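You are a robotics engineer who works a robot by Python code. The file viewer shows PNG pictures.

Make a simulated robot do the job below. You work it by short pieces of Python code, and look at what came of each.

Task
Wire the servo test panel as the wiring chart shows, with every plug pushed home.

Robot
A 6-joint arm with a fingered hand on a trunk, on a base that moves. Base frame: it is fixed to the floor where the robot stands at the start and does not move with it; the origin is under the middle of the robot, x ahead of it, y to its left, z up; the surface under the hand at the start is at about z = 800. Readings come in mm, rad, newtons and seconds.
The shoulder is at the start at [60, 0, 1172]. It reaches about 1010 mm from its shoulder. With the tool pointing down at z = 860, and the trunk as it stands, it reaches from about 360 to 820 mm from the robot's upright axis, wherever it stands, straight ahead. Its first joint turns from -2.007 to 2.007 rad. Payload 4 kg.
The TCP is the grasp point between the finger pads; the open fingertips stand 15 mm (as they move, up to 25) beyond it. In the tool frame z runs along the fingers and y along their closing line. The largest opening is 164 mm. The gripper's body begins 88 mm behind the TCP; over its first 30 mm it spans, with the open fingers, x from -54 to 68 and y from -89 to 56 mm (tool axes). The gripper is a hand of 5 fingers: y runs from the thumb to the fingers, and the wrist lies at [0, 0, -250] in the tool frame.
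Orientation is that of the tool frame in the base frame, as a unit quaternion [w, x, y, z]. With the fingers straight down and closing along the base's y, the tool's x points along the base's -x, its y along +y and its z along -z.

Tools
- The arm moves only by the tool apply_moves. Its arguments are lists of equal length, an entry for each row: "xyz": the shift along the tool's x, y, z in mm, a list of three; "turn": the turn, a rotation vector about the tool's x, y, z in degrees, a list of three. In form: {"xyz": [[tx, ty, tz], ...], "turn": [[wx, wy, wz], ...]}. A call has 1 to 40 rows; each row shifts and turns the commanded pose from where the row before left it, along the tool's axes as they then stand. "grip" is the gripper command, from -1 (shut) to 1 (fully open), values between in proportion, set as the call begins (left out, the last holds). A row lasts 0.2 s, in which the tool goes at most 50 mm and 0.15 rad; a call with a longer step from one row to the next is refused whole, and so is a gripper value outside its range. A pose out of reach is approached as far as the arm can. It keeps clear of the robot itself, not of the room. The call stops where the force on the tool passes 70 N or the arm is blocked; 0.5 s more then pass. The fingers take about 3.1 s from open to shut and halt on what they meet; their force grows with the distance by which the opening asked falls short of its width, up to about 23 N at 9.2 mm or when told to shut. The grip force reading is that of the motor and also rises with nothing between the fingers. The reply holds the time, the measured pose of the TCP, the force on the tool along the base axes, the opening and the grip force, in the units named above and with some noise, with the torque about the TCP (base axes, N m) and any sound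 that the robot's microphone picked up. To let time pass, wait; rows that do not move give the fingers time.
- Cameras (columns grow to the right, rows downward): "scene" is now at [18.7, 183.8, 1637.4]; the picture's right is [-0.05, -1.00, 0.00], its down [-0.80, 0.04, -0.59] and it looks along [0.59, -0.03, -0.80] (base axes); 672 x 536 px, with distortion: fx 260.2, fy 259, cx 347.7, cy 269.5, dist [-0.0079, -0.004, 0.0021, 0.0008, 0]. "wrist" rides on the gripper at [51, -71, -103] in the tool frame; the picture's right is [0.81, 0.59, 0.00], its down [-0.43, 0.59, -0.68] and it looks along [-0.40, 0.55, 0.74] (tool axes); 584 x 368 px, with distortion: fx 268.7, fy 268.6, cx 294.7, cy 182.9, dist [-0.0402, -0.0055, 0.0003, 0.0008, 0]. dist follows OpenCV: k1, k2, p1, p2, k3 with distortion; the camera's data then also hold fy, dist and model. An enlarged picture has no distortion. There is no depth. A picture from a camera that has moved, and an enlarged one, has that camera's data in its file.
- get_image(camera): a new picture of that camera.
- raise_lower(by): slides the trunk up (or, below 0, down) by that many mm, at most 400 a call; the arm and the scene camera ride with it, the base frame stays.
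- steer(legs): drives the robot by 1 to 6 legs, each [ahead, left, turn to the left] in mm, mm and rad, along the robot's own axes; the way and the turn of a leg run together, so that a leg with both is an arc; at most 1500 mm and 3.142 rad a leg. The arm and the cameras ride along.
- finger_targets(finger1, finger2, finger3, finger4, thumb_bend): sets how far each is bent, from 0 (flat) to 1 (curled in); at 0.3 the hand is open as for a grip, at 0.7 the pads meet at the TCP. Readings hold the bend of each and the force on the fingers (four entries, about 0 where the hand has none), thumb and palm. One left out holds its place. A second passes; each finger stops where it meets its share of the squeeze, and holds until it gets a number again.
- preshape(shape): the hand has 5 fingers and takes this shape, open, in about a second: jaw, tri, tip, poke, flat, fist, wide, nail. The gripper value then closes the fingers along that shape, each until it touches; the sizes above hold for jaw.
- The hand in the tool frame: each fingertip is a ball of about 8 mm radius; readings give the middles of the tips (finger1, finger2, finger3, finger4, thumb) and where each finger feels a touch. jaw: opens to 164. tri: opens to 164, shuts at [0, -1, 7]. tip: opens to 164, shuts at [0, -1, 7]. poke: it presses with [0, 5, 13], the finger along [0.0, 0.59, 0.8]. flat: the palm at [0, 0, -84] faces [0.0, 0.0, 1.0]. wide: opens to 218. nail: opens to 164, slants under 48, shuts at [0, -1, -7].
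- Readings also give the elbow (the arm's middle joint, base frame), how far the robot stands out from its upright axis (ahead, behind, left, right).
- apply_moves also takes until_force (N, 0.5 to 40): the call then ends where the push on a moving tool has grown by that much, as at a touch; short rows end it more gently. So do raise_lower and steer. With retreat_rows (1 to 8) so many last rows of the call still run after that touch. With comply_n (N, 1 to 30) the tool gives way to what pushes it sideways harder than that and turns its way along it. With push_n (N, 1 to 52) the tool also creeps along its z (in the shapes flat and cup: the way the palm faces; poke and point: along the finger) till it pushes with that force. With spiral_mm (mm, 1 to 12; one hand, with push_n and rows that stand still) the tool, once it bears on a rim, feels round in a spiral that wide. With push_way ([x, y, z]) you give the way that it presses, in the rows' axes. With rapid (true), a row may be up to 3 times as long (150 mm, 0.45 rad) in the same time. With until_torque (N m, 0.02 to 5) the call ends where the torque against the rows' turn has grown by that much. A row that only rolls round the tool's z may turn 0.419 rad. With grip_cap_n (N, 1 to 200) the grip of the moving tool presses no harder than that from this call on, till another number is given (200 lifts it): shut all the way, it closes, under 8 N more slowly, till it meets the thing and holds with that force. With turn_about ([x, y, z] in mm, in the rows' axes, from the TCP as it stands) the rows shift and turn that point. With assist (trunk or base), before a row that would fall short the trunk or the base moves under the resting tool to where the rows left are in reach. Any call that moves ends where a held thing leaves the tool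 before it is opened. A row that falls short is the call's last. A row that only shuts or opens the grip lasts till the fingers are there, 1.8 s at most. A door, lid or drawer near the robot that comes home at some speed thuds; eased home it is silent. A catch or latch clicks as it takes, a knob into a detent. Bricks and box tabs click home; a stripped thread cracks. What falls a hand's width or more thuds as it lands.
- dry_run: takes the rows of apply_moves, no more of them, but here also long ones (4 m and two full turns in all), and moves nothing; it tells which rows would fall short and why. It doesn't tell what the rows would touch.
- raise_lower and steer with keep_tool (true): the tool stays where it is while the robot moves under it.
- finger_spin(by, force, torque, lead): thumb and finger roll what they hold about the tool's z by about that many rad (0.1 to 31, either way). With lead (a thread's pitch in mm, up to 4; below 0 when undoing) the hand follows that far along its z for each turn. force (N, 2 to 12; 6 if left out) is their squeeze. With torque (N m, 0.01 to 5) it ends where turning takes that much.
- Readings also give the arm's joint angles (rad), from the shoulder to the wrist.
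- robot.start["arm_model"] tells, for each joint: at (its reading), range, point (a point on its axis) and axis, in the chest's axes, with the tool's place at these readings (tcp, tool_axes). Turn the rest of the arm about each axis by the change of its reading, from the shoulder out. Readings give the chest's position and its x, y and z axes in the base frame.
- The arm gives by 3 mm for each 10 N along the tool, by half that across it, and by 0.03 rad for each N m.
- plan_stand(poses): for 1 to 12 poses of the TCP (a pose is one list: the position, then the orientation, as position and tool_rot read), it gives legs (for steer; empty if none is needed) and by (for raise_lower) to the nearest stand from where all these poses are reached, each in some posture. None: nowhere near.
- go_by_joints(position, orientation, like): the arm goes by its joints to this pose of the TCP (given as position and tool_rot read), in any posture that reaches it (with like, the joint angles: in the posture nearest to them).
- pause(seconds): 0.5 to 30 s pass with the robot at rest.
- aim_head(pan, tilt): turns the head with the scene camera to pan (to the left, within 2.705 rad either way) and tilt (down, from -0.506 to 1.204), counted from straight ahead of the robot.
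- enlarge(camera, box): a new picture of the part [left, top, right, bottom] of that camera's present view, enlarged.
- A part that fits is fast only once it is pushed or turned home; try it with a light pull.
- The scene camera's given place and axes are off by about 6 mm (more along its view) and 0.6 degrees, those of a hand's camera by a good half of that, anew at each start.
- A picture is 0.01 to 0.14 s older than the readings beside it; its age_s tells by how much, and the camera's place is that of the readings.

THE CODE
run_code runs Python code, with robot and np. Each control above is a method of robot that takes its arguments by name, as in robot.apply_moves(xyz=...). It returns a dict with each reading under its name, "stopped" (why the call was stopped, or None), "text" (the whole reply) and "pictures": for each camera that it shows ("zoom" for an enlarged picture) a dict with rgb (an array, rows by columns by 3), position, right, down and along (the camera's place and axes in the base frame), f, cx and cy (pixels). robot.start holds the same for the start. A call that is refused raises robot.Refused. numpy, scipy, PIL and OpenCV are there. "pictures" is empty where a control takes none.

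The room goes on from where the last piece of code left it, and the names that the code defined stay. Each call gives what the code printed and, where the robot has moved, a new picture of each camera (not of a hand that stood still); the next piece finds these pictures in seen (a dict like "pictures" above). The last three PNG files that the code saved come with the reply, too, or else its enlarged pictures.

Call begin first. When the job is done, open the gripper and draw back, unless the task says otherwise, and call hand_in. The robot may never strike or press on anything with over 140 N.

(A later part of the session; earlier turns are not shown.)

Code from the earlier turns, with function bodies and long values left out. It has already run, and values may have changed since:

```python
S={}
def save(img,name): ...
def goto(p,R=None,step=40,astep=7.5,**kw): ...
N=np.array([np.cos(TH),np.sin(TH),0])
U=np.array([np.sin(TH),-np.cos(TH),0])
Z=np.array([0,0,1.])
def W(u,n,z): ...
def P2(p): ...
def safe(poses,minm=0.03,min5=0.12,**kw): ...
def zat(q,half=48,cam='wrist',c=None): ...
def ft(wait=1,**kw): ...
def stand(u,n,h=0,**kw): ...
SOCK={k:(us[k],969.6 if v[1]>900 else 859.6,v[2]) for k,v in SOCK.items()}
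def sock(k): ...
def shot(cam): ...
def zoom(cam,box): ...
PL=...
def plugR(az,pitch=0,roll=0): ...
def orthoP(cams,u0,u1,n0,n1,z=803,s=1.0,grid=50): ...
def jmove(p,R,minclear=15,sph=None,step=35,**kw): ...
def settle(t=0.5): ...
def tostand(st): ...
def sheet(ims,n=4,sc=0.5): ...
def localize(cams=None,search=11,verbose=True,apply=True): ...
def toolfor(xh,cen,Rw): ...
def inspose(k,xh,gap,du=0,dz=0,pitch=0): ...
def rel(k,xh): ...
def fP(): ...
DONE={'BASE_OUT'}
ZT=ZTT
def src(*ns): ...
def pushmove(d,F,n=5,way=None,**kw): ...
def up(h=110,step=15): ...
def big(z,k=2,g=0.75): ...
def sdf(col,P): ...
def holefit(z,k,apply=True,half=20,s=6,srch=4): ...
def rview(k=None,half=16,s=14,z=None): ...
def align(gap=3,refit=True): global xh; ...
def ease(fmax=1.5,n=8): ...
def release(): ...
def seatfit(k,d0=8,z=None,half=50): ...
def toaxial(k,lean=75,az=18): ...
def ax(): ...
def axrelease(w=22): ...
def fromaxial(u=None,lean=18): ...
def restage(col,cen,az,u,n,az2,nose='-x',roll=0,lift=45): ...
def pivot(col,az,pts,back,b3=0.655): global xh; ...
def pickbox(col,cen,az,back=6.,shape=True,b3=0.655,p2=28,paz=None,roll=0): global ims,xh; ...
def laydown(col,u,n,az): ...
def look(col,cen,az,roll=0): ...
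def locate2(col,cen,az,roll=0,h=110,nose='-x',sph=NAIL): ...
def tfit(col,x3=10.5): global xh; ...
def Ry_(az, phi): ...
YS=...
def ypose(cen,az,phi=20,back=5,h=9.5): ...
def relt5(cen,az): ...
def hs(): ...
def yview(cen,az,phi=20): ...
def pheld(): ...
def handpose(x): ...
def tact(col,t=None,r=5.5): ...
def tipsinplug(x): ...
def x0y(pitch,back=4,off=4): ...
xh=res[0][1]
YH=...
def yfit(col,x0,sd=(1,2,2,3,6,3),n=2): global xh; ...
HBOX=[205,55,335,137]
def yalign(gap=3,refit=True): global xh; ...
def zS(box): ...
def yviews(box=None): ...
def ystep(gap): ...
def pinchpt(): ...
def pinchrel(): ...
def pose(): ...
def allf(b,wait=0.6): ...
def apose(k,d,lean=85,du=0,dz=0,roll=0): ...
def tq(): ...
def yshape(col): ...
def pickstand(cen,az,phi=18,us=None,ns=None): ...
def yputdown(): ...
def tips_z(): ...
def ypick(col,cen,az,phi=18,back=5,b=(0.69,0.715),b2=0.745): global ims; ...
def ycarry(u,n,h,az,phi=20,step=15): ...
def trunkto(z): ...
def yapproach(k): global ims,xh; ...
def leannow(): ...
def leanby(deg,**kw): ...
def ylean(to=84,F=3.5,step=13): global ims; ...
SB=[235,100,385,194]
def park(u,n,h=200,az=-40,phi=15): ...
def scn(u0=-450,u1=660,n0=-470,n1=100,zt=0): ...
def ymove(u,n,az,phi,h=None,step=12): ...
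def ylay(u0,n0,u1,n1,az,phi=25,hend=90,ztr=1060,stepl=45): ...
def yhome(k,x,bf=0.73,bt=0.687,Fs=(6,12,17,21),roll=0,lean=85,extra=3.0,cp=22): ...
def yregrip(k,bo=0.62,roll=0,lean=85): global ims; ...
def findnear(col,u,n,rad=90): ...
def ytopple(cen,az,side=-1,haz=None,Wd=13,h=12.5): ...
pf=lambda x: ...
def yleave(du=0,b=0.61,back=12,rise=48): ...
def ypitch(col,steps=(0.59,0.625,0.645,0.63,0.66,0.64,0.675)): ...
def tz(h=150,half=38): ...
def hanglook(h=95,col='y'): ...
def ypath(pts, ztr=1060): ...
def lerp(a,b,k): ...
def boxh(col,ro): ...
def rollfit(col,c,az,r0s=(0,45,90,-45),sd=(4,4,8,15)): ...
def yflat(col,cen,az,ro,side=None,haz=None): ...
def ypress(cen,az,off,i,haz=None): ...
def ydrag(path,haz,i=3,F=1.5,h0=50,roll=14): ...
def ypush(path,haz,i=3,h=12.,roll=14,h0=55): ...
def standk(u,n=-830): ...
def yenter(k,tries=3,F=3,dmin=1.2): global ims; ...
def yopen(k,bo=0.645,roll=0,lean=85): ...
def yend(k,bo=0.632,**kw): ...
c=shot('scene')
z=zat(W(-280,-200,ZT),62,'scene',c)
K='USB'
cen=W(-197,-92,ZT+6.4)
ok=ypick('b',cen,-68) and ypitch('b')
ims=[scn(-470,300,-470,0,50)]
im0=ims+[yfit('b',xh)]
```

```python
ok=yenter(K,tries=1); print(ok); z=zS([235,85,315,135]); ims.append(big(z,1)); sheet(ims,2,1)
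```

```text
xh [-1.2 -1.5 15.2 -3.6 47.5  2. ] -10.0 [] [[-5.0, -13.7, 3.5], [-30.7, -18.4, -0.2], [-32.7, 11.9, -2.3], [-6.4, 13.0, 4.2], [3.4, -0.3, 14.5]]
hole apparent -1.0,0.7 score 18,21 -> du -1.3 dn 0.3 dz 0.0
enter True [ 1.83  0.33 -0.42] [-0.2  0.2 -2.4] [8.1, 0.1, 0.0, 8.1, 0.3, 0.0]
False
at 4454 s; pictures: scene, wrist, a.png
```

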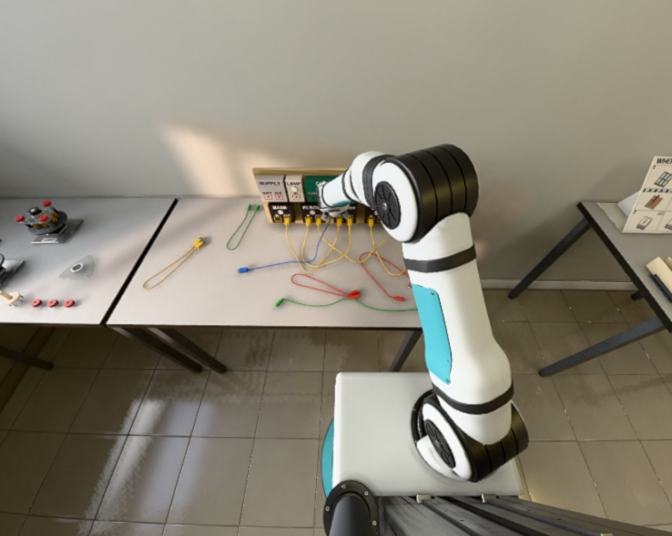

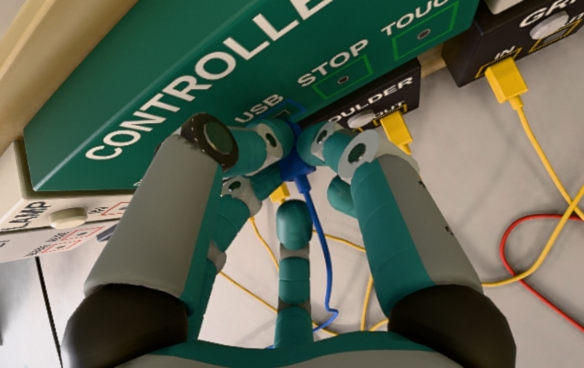

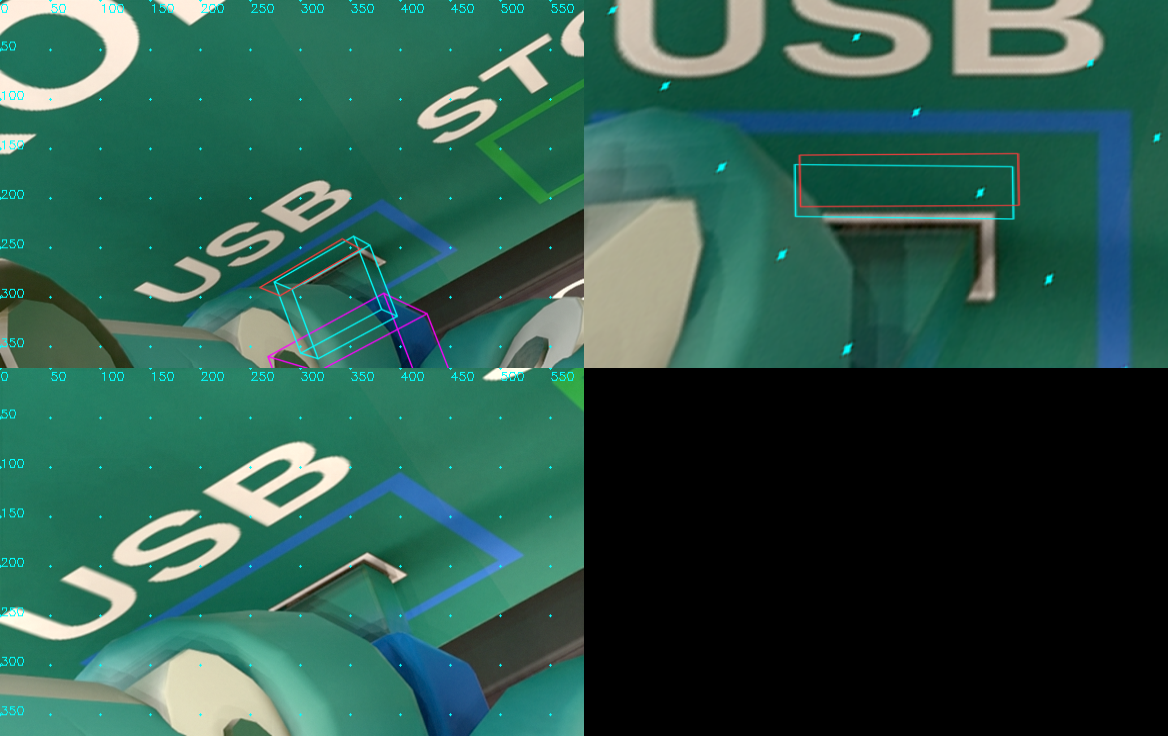

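```python
holefit(zS(HBOX),K,srch=8); print(rel(K,xh))
ylean(F=4); sheet(ims,3,0.75)
```

```text
hole apparent -0.0,0.1 score 18,21 -> du -0.0 dn 0.0 dz 0.0
[ 1.87  0.33 -0.47]
47 [  0.9 -29.5   2.2] [-0.2  0.  -2.6] [8.2, 0.0, 0.1, 8.3, 0.2, 0.0] [-1.391, 0.314, -1.52]
60 [  1.7 -28.5   2.1] [ 0.3 -1.4 -3.3] [8.3, 0.0, 0.1, 8.3, 0.0, 0.0] [-2.215, 0.478, -0.688]
73 [  2.6 -27.5   1.2] [ 0.1 -1.2 -3.6] [8.6, 0.0, 0.0, 8.4, 0.0, 0.0] [-2.532, 0.773, -0.374]
84 [  1.4 -26.7   1.8] [ 0.5 -1.2 -3.7] [9.0, 0.0, 0.1, 8.5, 0.0, 0.0] [-2.632, 1.037, -0.269]
at 4467 s; pictures: scene, wrist, a.png
```

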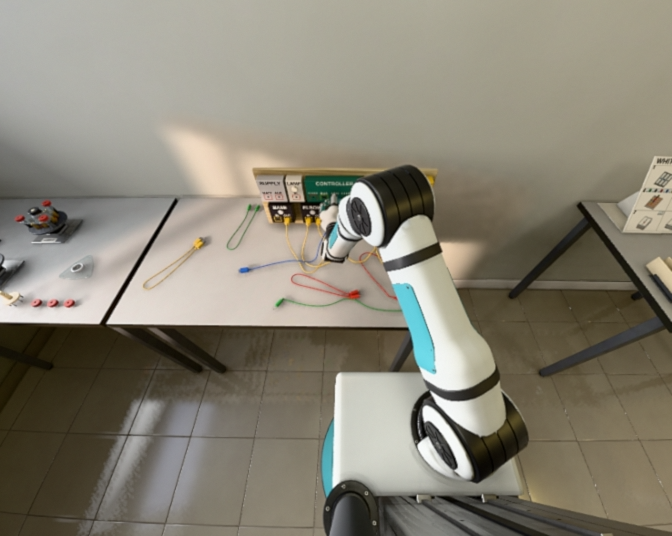

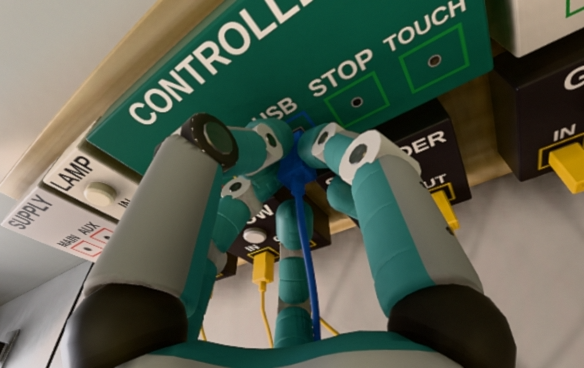

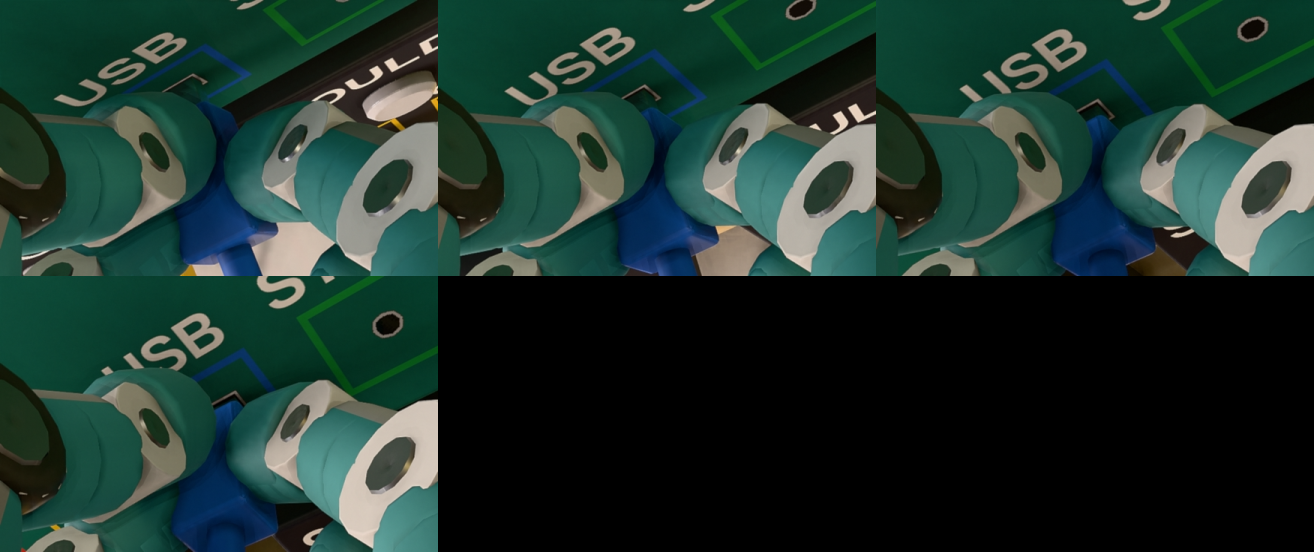

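```python
localize(); print(pinchrel()); S['dzs']=0
ok=yend(K)
```

```text
loc ['STOP', 'TOUCH'] du,dn,dz,dth [ 1.712 -0.532 -0.096 -0.   ] sd [0.18 0.78 0.51] res 0.1
[ -0.3 -26.2   1.8]
pinch [  0.7 -26.2   1.8] [ 0.5 -1.  -5.7]
open [0.0, 0.1, 0.0, 0.0, 0.1, 0.0] [-0.  -0.2  0.1]
[0.0, 0.0, 0.0, 0.1, 0.0, 0.1]
hole apparent -1.1,-0.1 score 11,37 -> du -1.1 dn -0.1 dz -0.0
seat [ 3.3  0.8  0.1  0.3 -0.2 -0.3] -42.7 of 10.0
[  0.1 -38.6   1.3]
b[0.66, 0.66, 0.66, 0.65, 0.67] f[4.7, 3.0, 3.5, 5.1, 0.2] tips[[13.4, -4.9, 7.9], [9.4, 11.6, 9.1], [-8.1, 10.9, 9.2], [-13.9, -5.5, 9.3], [-0.1, -11.5, 4.4]] touch[[-5.4, 0.4, 3.4], [-1.7, -4.4, 2.2], [-0.6, -4.9, 2.4], [4.8, 0.6, 2.1], [2.7, 4.6, 5.4]] [-0.1 -0.2 -5.2] [-26. -10.  34.]
6 [ 0.3 -0.1 -5.9] [-20. -20.   3.] [ -0.2 -40.1   1.7] [4.8, 3.1, 3.3, 4.9, 0.3, 0.0]
12 [ -0.4  -0.2 -10.6] [-44.  10. -24.] [  0.3 -38.7  -0.4] [6.2, 3.9, 4.5, 6.5, 0.7, 0.0]
HEARD 4488.7 snap
17 [  1.4  -0.1 -15.9] [-18. -20.  13.] [  0.9 -34.1   0.1] [7.5, 5.5, 6.7, 6.6, 3.5, 0.0]
home [  1.   -0.5 -12.5] [  0.9 -34.3   0. ]
OK True
open [0.1, 0.0, 0.0, 0.1, 0.0, 0.1] [-0.1 -0.3 -0.2]
hole apparent -0.8,0.5 score 14,31 -> du -1.0 dn 0.6 dz 0.2
seat [ 9.1  0.7 -1.8 -0.6 -0.2  0. ] -44.9 of 10.0
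at 4497 s; pictures: scene, wrist, a.png
```

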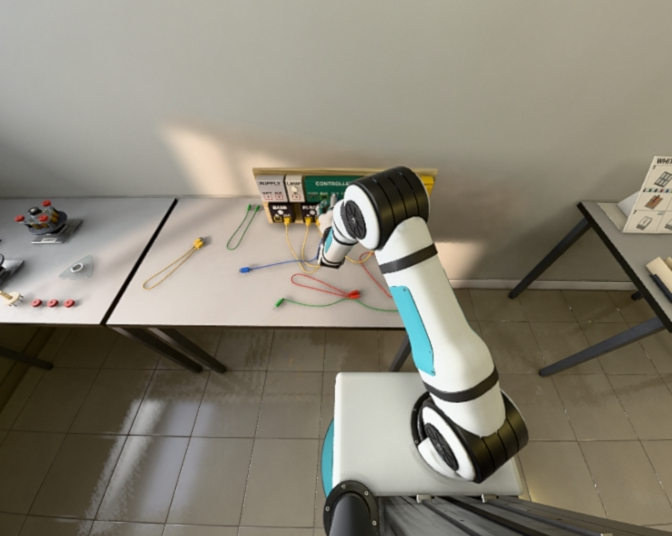

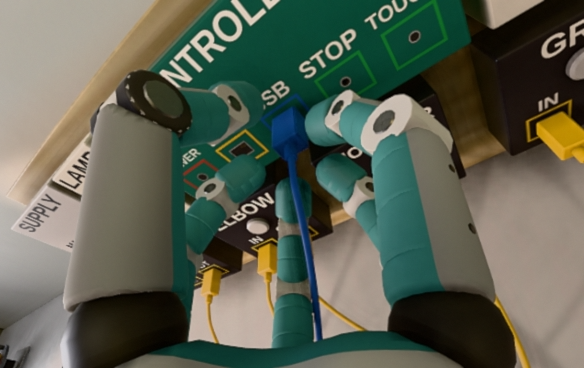

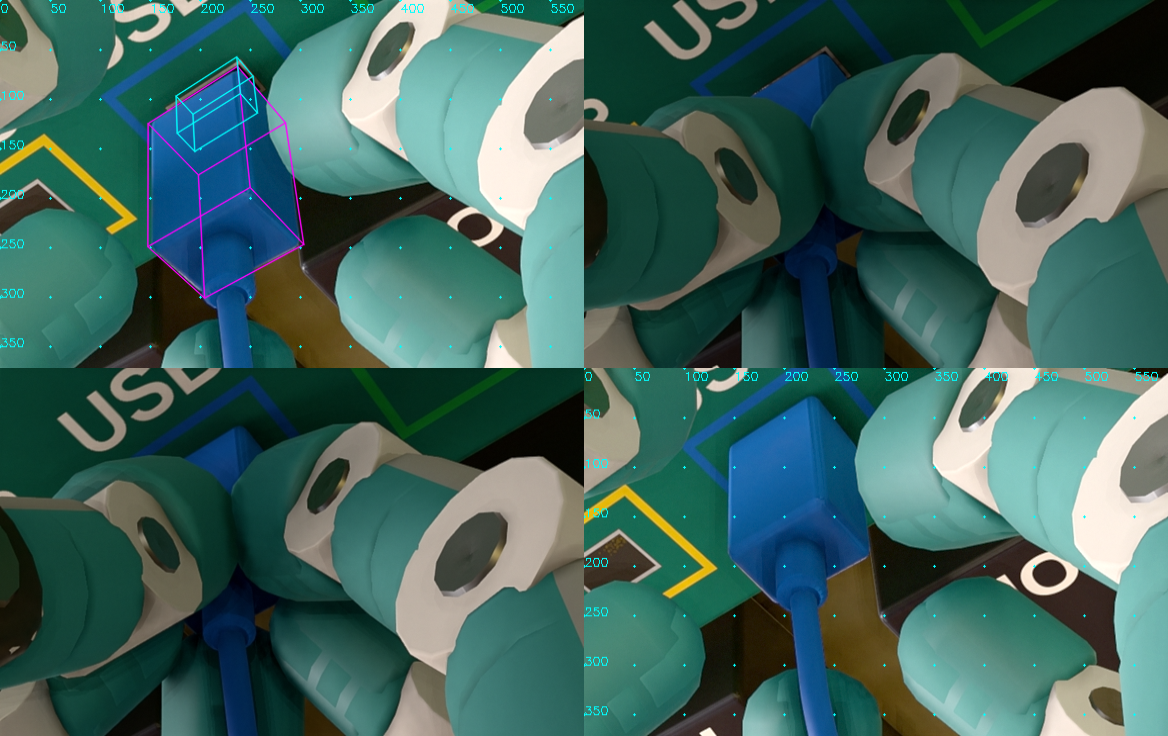

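```python
def yleave(du=0,b=0.61,back=12,rise=48):
    goto(S['p']-N*back,step=4,until_force=3); allf(b,0.5)
    p1=S['p']+Z*rise-N*8+U*du
    r=goto(p1,step=6,until_force=3)
    if r['stopped']: print('leave:',r['stopped'],fP(),hs()); return False
    S['lv']=shot('wrist')['rgb']
    q=P2(S['p']); z=q[2]+(40 if q[2]<960 else 15); r=safe([(W(q[0],-160,max(z,965)),Ry_(0,60))],step=12,until_force=3)
    if r['stopped']: return False
    safe([(W(q[0],-220,max(z,985)),Ry_(0,25))],step=20); settle(); return True
print(yleave(),len(DONE)); im0=[S['lv']]; yshape('b'); K='CAM'
cen,az=findnear('b',-60,-270); stand(100,-830,0); tostand(pickstand(cen,az)); p,R=yview(cen,az); jmove(p,R,sph=YS); settle(0.8)
cen,az,ro=rollfit('b',cen,az); sheet(im0+[S['ov'],shot('wrist')['rgb']],2,1)
```

```text
True 9
b[0.63, 0.66, 0.67, 0.63, 0.52] f[0.0, 0.0, 0.0, 0.0, 0.1] tips[[20.8, -7.1, 7.1], [14.2, 20.6, -7.8], [-14.6, 20.8, -7.7], [-20.4, -7.5, 6.6], [-0.4, -25.8, -7.6]] touch[None, None, None, None, None]
[(-39.9, -254.3, 102.0, 22.0)]
(np.float64(0.4), (np.float64(108.78611227796797), np.float64(-827.049590712244), 0, 1129.0), array([-0.12,  0.75,  0.  ,  1.78,  0.5 ,  0.7 ,  1.08]))
[([-48.5, -253.0, 102.0, 2.4], -53.0), ([-48.5, -253.1, 102.1, 2.2], -49.2), ([-48.6, -252.3, 102.1, 31.1], -35.1), ([-48.5, -252.1, 101.4, 78.7], -34.4)]
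at 4532 s; pictures: scene, wrist, a.png
```

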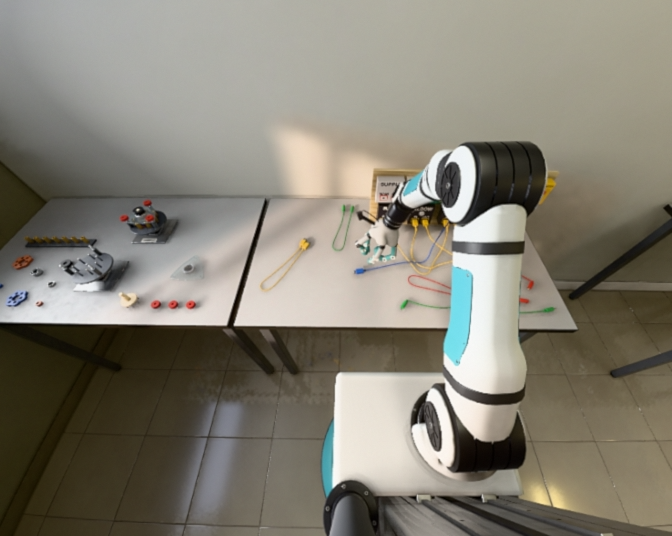

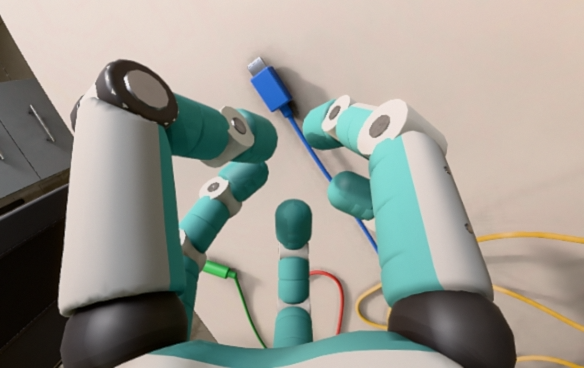

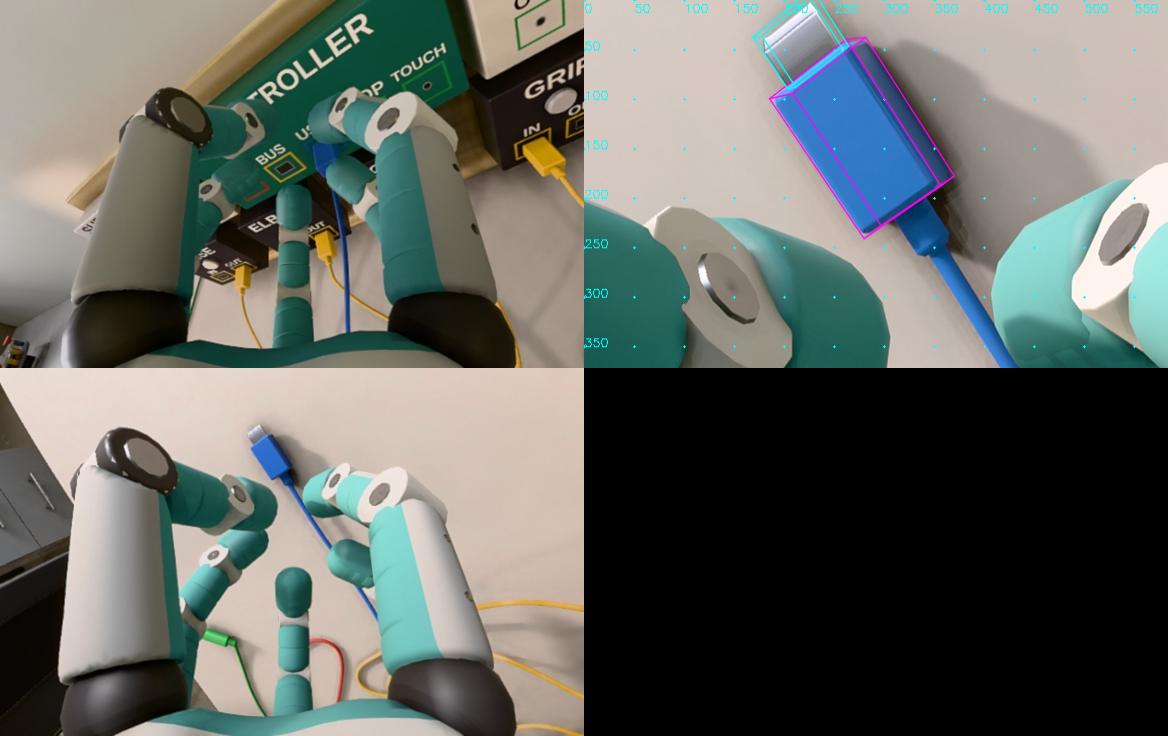

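```python
S['holding']=True
ok=ypick('b',cen,az,back=6.5) and ypitch('b')
if ok: print(hs()); ims.append(yfit('b',x0y(45,7,3)))
im0=ims
if ok:
    up(60,10); ycarry(60,-300,170,170,8); ycarry(260,-290,200,250,15); standk(450); ycarry(450,-250,200,290,22); standk(760); trunkto(1130); ycarry(500,-200,195,-25,40); im0.append(yfit('b',xh)); im0.append(shot('wrist')['rgb'])
sheet(im0,3,0.75)
```

```text
table pose [ -48.9 -254.6  101.8] 4.0 [ -49.  -254.6  101.9   -0.1] -52.1
pre [[-4.7, -17.0, 13.1], [-3.5, 17.1, 13.2]] [0.0, 0.1, 0.1, 0.0, 0.0, 0.0]
down [[-4.2, -17.0, 11.0], [-33.7, -14.1, 15.9], [-33.7, 14.7, 15.8], [-5.9, 16.4, 9.9], [10.5, 0.3, 30.3]] [-0.   0.9  0.2] [1.1, 0.1, 0.0, 0.0, 0.0, 0.0]
hover [12.7 17.1 17.  12.5 31.5] [-0.2 -0.   0.3]
shut [[-5.0, -16.9, 9.4], [-5.5, 12.9, 9.4]] [-0.6  5.8 -0.8] [4.6, 0.0, 0.0, 7.1, 0.0, 0.0]
shut [[-6.4, -15.7, 9.2], [-5.4, 12.5, 8.8]] [-0.8  4.3 -1.1] [8.1, 0.0, 0.1, 8.8, 0.0, 0.1]
up [ 0.2 -0.1  0.3] b[0.66, 0.66, 0.67, 0.66, 0.52] f[6.4, 0.1, 0.0, 6.4, 0.0] tips[[15.5, -2.6, 9.5], [14.2, 20.6, -7.8], [-14.6, 20.8, -7.7], [-13.9, -3.1, 7.6], [-0.4, -25.8, -7.6]] touch[[-6.7, 0.0, -1.5], None, None, [6.1, -0.1, 0.8], None]
b[0.66, 0.66, 0.67, 0.66, 0.52] f[7.4, 0.0, 0.0, 7.4, 0.1] tips[[14.3, -2.1, 8.3], [14.2, 20.6, -7.8], [-14.6, 20.8, -7.7], [-13.9, -1.8, 8.1], [-0.4, -25.8, -7.6]] touch[[-5.7, 0.0, -0.5], None, None, [5.0, -0.5, 0.1], None]
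0.59 0.1 [0.5, -29.4, 5.9]; 0.625 0.4 [0.0, -25.7, 7.6]; 0.645 0.3 [0.4, -23.0, 5.8]; 0.63 0.7 [0.0, -22.0, 7.0]; 0.66 1.7 [-0.3, -9.8, 4.4]; 0.64 0.0 [-0.2, -15.3, 4.2]; 0.675 1.7 [-0.3, -13.6, 7.9]; 
b[0.67, 0.66, 0.67, 0.67, 0.68] f[6.5, 0.0, 0.1, 6.5, 1.7] tips[[13.4, -1.9, 8.0], [14.2, 20.6, -7.8], [-14.6, 20.8, -7.7], [-13.3, -1.1, 7.9], [-0.3, -13.6, 7.9]] touch[[-4.2, -0.5, 0.2], None, None, [5.9, 0.5, -0.2], [0.5, 5.0, 5.0]]
xh [-0.2 -0.9 15.8  3.  41.3 -0.2] -18.0 [[-0.0, -1.0, 15.7, 2.8, 40.9, -4.8]] [[-5.1, -13.3, 6.4], [-32.4, -12.7, 3.4], [-31.0, 16.1, 3.3], [-4.4, 13.4, 6.1], [4.3, -0.1, 14.3]]
carry [  61. -300.  971.] [ 0.2 -0.2  0.3] [6.5, 0.0, 0.1, 6.5, 1.4, 0.0] [-0.066, 0.374, 0.0, 1.876, 0.04, 1.028, 0.232]
carry [ 257. -290.  999.] [0.4 0.4 0.1] [6.6, 0.1, 0.0, 6.6, 1.3, 0.0] [0.19, 0.349, 0.0, 1.848, -0.309, 1.002, -1.232]
stand None [ 444.78 -833.59   -0.   1128.2 ]
carry [ 450. -250.  998.] [-0.2  0.2 -0.1] [6.6, 0.0, 0.1, 6.7, 1.1, 0.0] [-0.164, 0.337, 0.0, 1.894, -0.49, 0.897, -1.447]
stand None [ 758.13 -831.77   -0.01 1127.5 ]
carry [ 500. -202.  997.] [ 0.2 -0.1  0.1] [6.6, 0.0, 0.0, 6.5, 0.7, 0.0] [-0.661, 0.485, 0.0, 1.796, -0.979, 0.763, -1.337]
xh [-0.6 -0.  16.9  2.3 41.8 -2.3] -21.5 [[-0.6, -0.0, 16.9, 2.3, 41.8, -2.2]] [[-5.1, -14.1, 7.4], [-32.4, -13.7, 4.1], [-31.3, 15.1, 5.1], [-4.7, 12.6, 8.0], [4.6, -1.1, 16.1]]
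at 4594 s; pictures: scene, wrist, a.png
```

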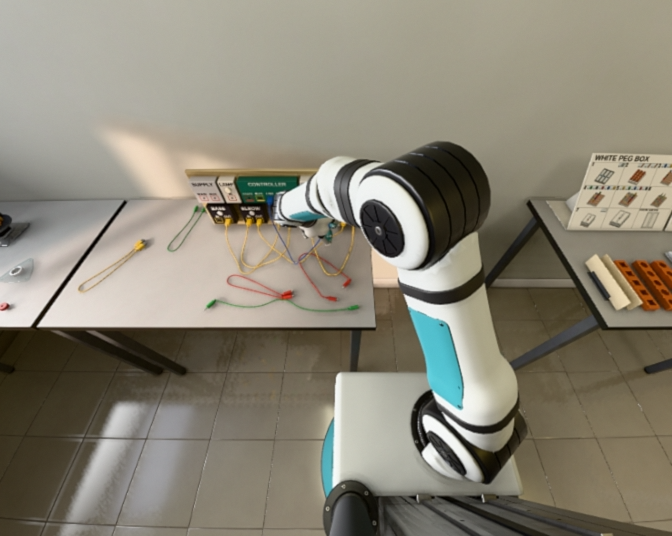

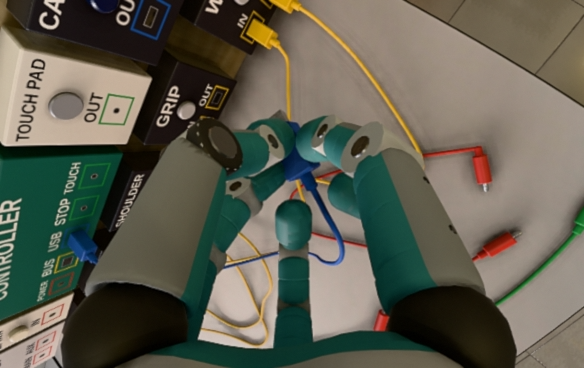

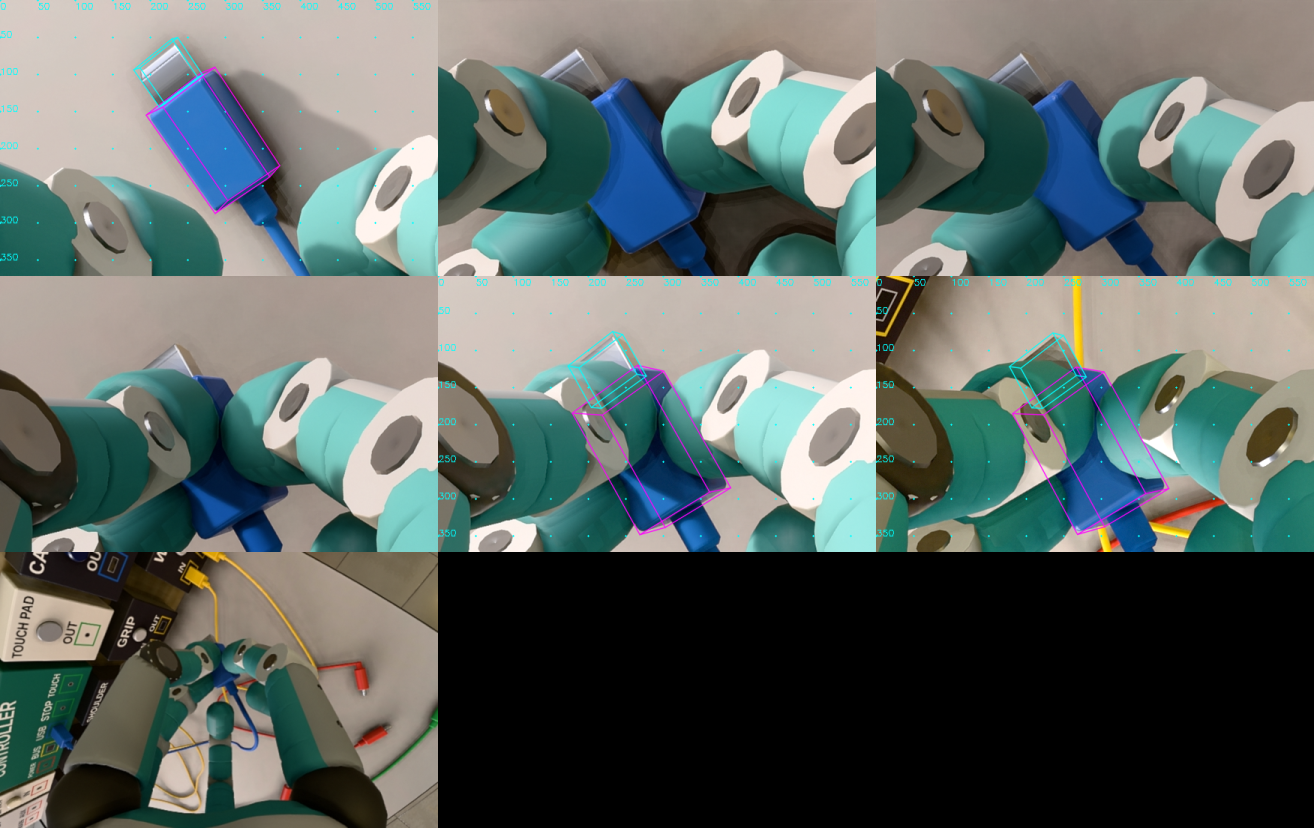

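```python
inspose0=inspose
def inspose(k,xh,gap,du=0,dz=0,pitch=None):
    col=SOCK[k][2]; Rw=plugR(0,S.get('np',0) if pitch is None else pitch,S.get('roll',0)); tip=sock(k)-N*gap+U*du+Z*dz
    return toolfor(xh,tip-Rw[:,0]*(PL[col]['L']/2+PL[col]['tip']),Rw)
PL['b']['tip']=9.3; S['np']=12; S['dzs']=0
p,R=inspose(K,xh,40); jmove(p,R,sph=YH,step=15,minclear=2); settle(0.6); localize(); ims=[yfit('b',xh),shot('wrist')['rgb']]
p,R=inspose(K,xh,12); safe([(p,R)],step=6); settle(0.6); localize(); holefit(zS(HBOX),K); ims+=yviews(); print(hs(),rel(K,xh))
sheet(ims,2,1)
```

```text
loc ['CAM'] du,dn,dz,dth [ 2.651 -1.219 -0.009  0.   ] sd [0.45 0.78 0.7 ] res 0.0
xh [-0.2 -0.7 16.1  1.8 42.1 -1.7] -24.8 [[-0.3, -0.7, 16.1, 1.5, 41.7, -1.9]] [[-5.0, -13.7, 6.4], [-32.3, -13.5, 3.0], [-31.4, 15.3, 3.7], [-4.8, 13.0, 6.7], [4.6, -0.5, 15.0]]
loc ['CAM'] du,dn,dz,dth [-1.106 -1.004 -0.003  0.   ] sd [0.46 0.63 0.7 ] res 0.0
hole apparent 0.9,1.0 score 96,80 -> du 0.5 dn 0.7 dz 0.1
b[0.67, 0.66, 0.67, 0.67, 0.68] f[6.6, 0.1, 0.0, 6.6, 0.7] tips[[13.4, -1.9, 8.0], [14.2, 20.6, -7.8], [-14.6, 20.8, -7.7], [-13.3, -1.1, 7.9], [-0.3, -14.2, 8.0]] touch[[-4.6, -0.7, 0.2], None, None, [4.7, 0.2, 0.3], [0.7, 5.0, 5.4]] [  0.91  -0.2  -11.42]
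at 4600 s; pictures: scene, wrist, a.png
```

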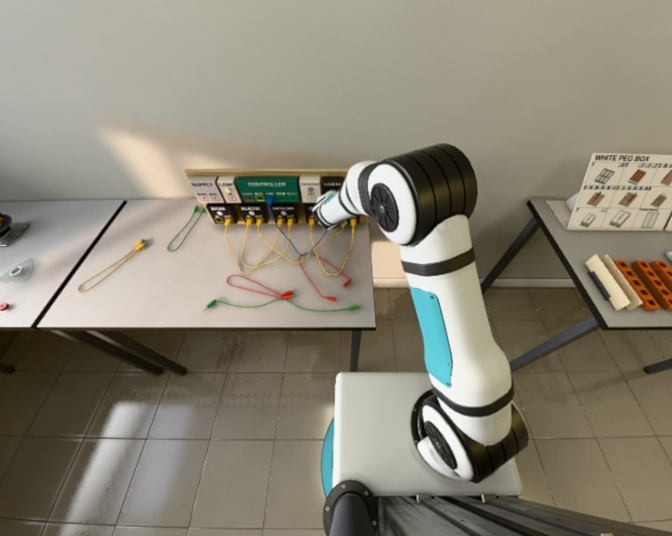

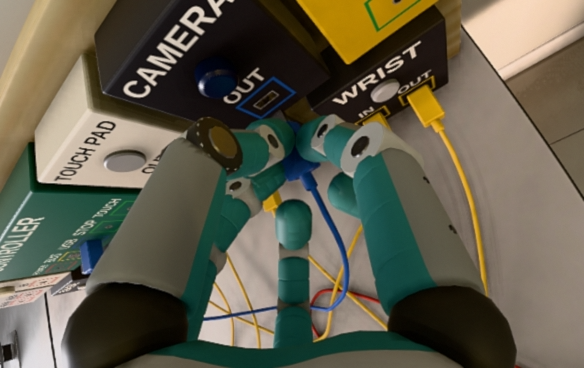

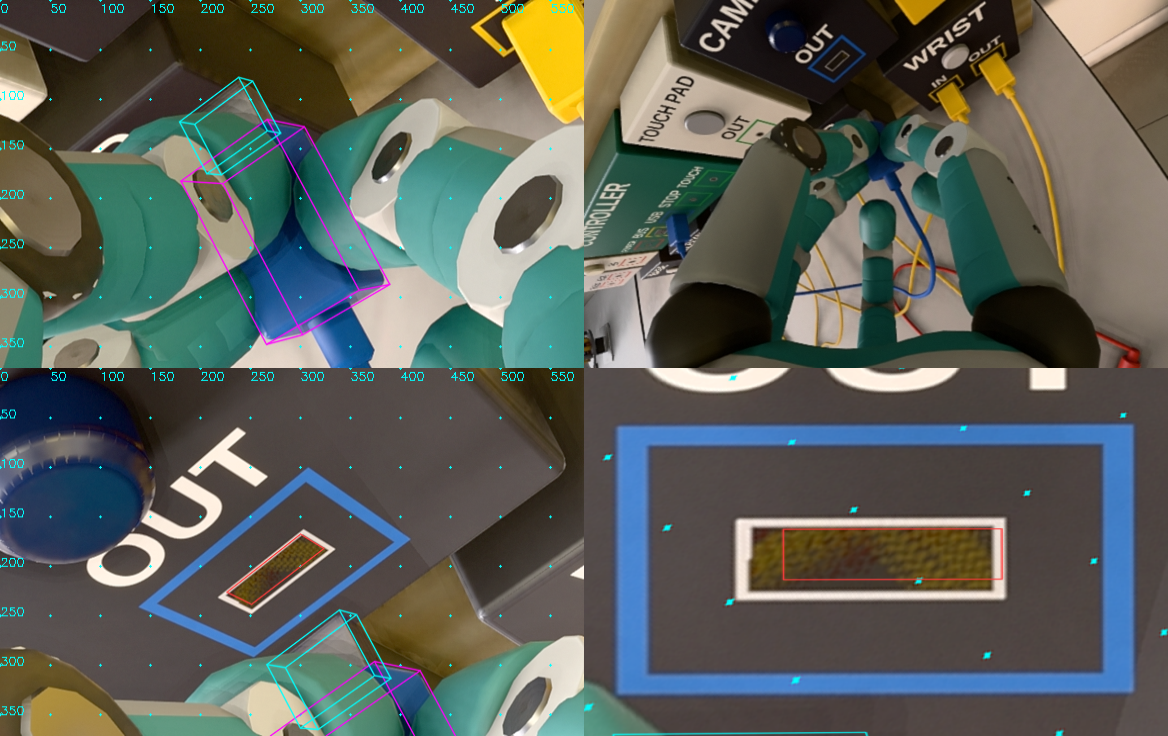

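```python
print(K,xh,S['np'],S['dzs'],pheld())
ystep(3); ystep(1.8)
ok=yenter(K,tries=1); print(ok)
sheet(ims,2,1)
```

```text
CAM [-0.239 -0.712 16.075  1.817 42.138 -1.715] 12 0.08318000936879444 True
hole apparent 0.0,0.1 score 90,85 -> du -0.0 dn 0.1 dz 0.0
was [  0.96  -0.2  -11.49] now [-0.45  1.51 -2.54] [ 0.4 -0.1  0.1]
hole apparent 0.2,1.8 score 57,69 -> du -0.6 dn 1.2 dz 0.1
was [ 0.13  1.51 -3.69] now [ 0.85 -2.19 -2.18] [ 0.3  0.3 -0.3]
xh [ 0.3 -0.3 15.   1.4 40.9 -1.5] -20.2 [] [[-4.0, -13.3, 6.6], [-31.0, -13.2, 3.2], [-30.4, 15.6, 3.7], [-3.9, 13.0, 5.7], [5.4, -0.1, 15.5]]
hole apparent 0.3,-2.9 score 48,56 -> du 1.6 dn -1.8 dz -0.2
enter True [-1.24  0.59  0.17] [ 0.8 -0.4 -2.6] [7.4, 0.0, 0.0, 6.8, 0.0, 0.0]
False
at 4607 s; pictures: scene, wrist, a.png
```

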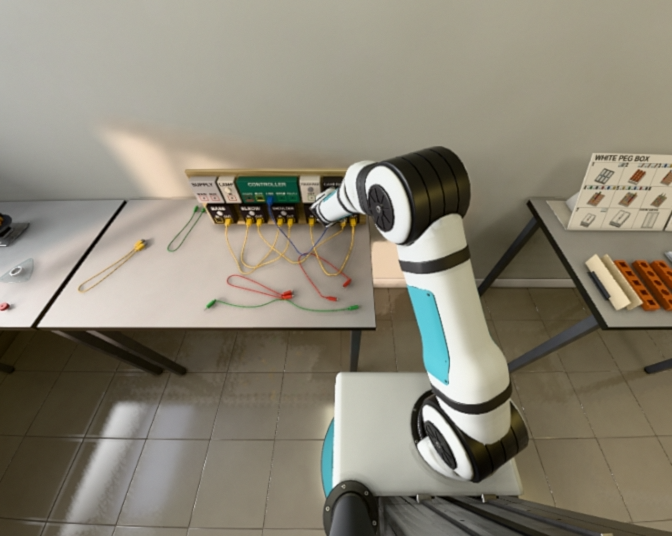

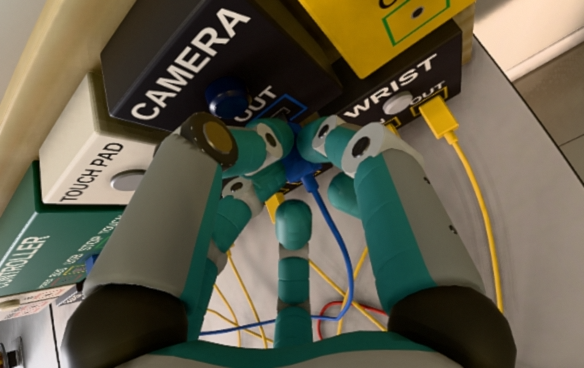

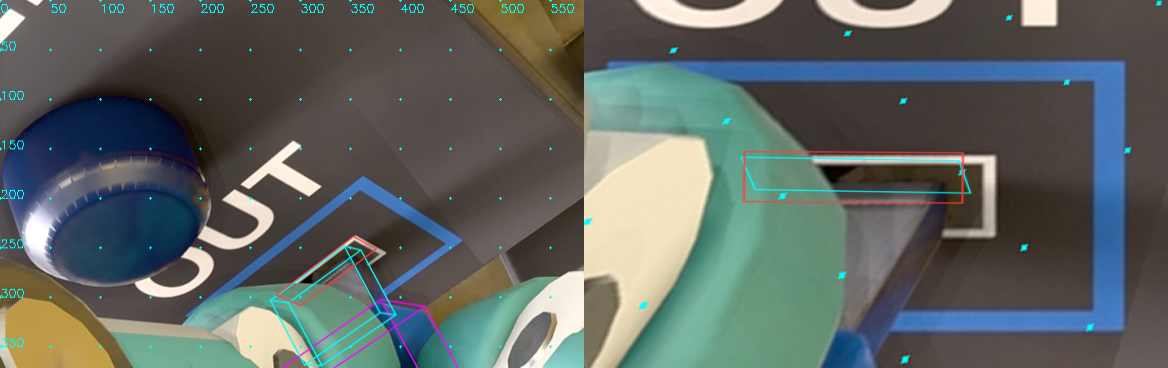

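```python
localize()
print(rel(K,xh)); ims=yviews(); ims.append(big(zoom('wrist',[235,75,335,165]),1)); sheet(ims,2,1)
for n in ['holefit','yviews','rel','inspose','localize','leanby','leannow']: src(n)
print(PL['blue'],HBOX,SB)
```

```text
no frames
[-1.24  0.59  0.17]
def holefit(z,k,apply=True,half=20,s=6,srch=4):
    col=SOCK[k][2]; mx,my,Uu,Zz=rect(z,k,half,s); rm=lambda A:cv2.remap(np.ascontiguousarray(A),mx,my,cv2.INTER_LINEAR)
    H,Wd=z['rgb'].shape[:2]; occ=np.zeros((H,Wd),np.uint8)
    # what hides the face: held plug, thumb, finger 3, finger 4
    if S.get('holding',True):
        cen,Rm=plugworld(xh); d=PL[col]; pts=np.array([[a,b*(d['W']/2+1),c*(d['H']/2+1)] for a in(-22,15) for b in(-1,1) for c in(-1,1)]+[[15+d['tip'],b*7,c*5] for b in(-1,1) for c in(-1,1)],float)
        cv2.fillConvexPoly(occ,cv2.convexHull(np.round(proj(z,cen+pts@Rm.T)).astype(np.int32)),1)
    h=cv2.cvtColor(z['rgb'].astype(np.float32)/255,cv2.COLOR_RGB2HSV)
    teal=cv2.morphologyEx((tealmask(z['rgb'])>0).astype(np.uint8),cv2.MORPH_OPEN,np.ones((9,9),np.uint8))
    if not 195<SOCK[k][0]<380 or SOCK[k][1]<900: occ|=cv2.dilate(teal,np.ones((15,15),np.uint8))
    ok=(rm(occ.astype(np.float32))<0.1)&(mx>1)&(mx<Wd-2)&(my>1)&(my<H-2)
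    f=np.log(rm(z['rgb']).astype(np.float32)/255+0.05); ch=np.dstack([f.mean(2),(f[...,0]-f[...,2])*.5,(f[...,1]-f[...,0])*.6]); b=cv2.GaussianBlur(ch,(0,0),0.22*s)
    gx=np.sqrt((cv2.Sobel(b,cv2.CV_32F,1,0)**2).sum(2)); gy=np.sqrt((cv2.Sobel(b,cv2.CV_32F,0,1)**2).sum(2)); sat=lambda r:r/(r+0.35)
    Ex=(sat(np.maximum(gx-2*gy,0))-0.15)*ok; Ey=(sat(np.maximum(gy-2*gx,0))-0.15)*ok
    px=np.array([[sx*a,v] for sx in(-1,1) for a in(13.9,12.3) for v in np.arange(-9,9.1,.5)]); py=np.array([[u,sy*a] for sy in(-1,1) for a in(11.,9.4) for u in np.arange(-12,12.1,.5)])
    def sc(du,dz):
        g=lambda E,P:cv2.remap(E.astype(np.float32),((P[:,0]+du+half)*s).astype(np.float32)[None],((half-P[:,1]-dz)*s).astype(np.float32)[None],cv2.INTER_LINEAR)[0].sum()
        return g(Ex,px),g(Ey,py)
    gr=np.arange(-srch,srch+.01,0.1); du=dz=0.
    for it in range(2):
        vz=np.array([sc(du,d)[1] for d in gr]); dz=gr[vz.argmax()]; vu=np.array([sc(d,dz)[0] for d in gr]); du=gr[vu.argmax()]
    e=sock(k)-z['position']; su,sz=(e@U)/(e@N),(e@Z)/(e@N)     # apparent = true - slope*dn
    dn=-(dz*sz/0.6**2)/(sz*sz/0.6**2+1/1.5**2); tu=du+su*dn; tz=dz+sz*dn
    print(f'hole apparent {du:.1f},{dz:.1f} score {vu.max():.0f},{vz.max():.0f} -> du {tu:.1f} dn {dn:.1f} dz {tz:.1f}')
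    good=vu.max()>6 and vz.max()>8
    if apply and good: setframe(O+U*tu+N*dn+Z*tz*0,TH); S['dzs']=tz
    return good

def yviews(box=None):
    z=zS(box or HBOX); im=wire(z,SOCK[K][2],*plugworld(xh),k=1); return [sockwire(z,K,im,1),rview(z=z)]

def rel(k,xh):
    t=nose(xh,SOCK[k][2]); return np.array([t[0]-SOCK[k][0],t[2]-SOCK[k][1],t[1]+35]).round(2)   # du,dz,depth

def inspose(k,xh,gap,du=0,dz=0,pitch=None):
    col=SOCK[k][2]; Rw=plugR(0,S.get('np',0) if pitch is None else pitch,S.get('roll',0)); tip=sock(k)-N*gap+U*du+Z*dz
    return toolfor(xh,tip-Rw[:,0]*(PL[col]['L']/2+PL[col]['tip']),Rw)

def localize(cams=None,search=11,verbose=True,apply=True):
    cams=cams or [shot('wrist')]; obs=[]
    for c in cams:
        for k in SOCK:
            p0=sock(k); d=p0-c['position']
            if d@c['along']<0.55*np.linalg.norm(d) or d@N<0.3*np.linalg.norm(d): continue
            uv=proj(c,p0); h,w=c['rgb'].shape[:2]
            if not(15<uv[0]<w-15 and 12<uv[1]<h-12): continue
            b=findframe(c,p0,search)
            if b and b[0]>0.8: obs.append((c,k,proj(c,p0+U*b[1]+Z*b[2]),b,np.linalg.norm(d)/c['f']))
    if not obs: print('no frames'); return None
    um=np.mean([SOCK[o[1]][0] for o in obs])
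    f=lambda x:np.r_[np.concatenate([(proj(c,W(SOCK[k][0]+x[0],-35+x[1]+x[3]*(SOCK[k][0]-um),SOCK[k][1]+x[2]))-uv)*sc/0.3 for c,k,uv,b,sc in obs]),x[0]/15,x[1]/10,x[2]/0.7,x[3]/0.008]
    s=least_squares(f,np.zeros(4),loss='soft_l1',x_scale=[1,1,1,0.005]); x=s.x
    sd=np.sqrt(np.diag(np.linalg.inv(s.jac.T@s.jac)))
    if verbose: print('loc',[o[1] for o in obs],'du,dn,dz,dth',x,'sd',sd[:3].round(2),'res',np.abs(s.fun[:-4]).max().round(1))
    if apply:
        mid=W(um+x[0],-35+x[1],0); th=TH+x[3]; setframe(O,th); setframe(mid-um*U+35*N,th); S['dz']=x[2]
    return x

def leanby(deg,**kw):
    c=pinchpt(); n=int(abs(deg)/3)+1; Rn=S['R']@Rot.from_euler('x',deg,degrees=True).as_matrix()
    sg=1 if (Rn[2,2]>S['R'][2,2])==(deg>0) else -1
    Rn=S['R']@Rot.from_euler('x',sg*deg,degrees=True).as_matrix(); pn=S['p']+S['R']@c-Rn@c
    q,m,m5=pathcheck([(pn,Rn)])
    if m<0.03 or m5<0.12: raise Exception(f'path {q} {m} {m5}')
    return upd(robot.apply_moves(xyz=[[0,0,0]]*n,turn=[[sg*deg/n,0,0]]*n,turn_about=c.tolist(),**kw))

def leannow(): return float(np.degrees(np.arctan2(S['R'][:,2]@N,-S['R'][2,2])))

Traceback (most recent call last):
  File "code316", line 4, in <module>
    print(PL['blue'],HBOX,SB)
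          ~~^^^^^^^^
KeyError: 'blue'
at 4607 s; pictures: a.png
```

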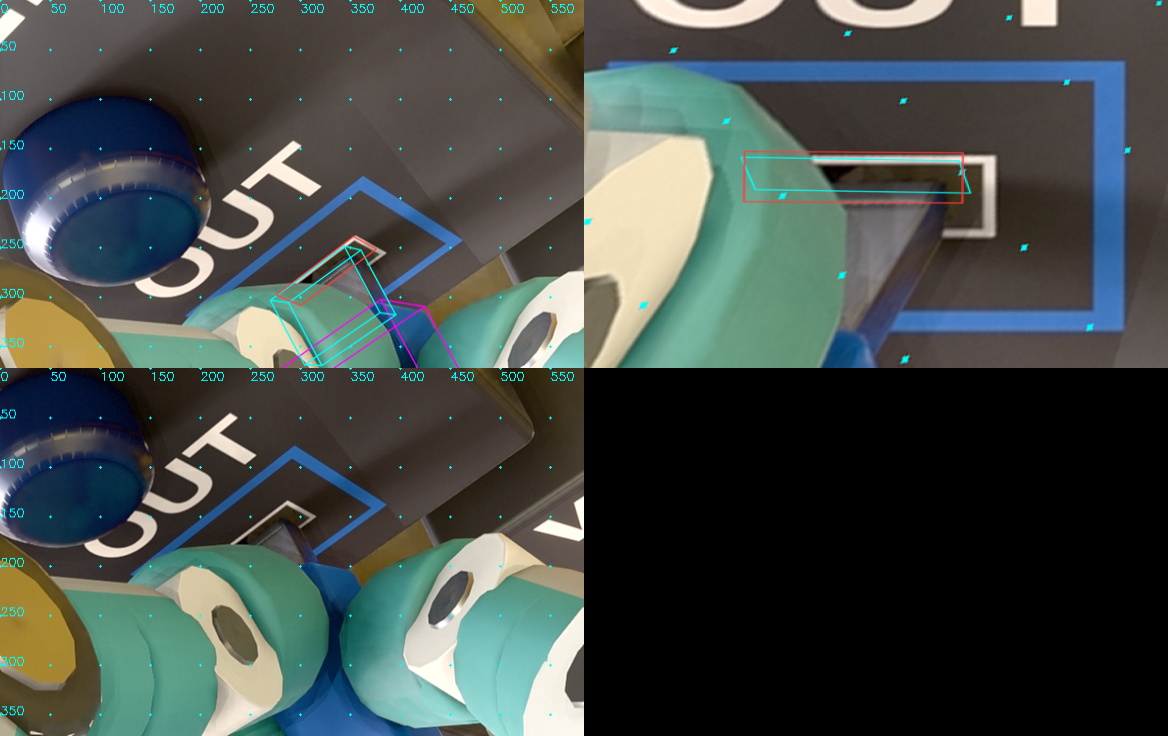

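```python
n_before=P2(S['r']['position'])[1] if 'position' in S['r'] else None
print(P2(S['p']),n_before)
goto(S['p']-N*2.0); settle(0.5); goto(S['p']+U*1.3); settle(0.5); print(fP(),P2(S['p']))
r=goto(S['p']+N*6.5,step=1.0,until_force=1.5); pushmove(Z*0,3,6); settle(0.5)
print(r['stopped'],P2(S['p']),fP(),S['r']['finger forces'],rel(K,xh))
ims=yviews(); sheet(ims,2,1)
```

```text
[509.399 -69.79  973.3  ] -69.79045082812623
[-0.2 -0.4 -0.2] [509.117 -70.357 973.4  ]
stopped in row 3: the force on the tool changed by as much as was asked; the commanded pose now lies on the row's line, as far along as the tool got [510.671 -69.364 974.7  ] [ 0.2 -0.5 -2.4] [6.9, 0.0, 0.0, 7.1, 0.1, 0.0] [-0.03  1.84  0.59]
at 4611 s; pictures: scene, wrist, a.png
```

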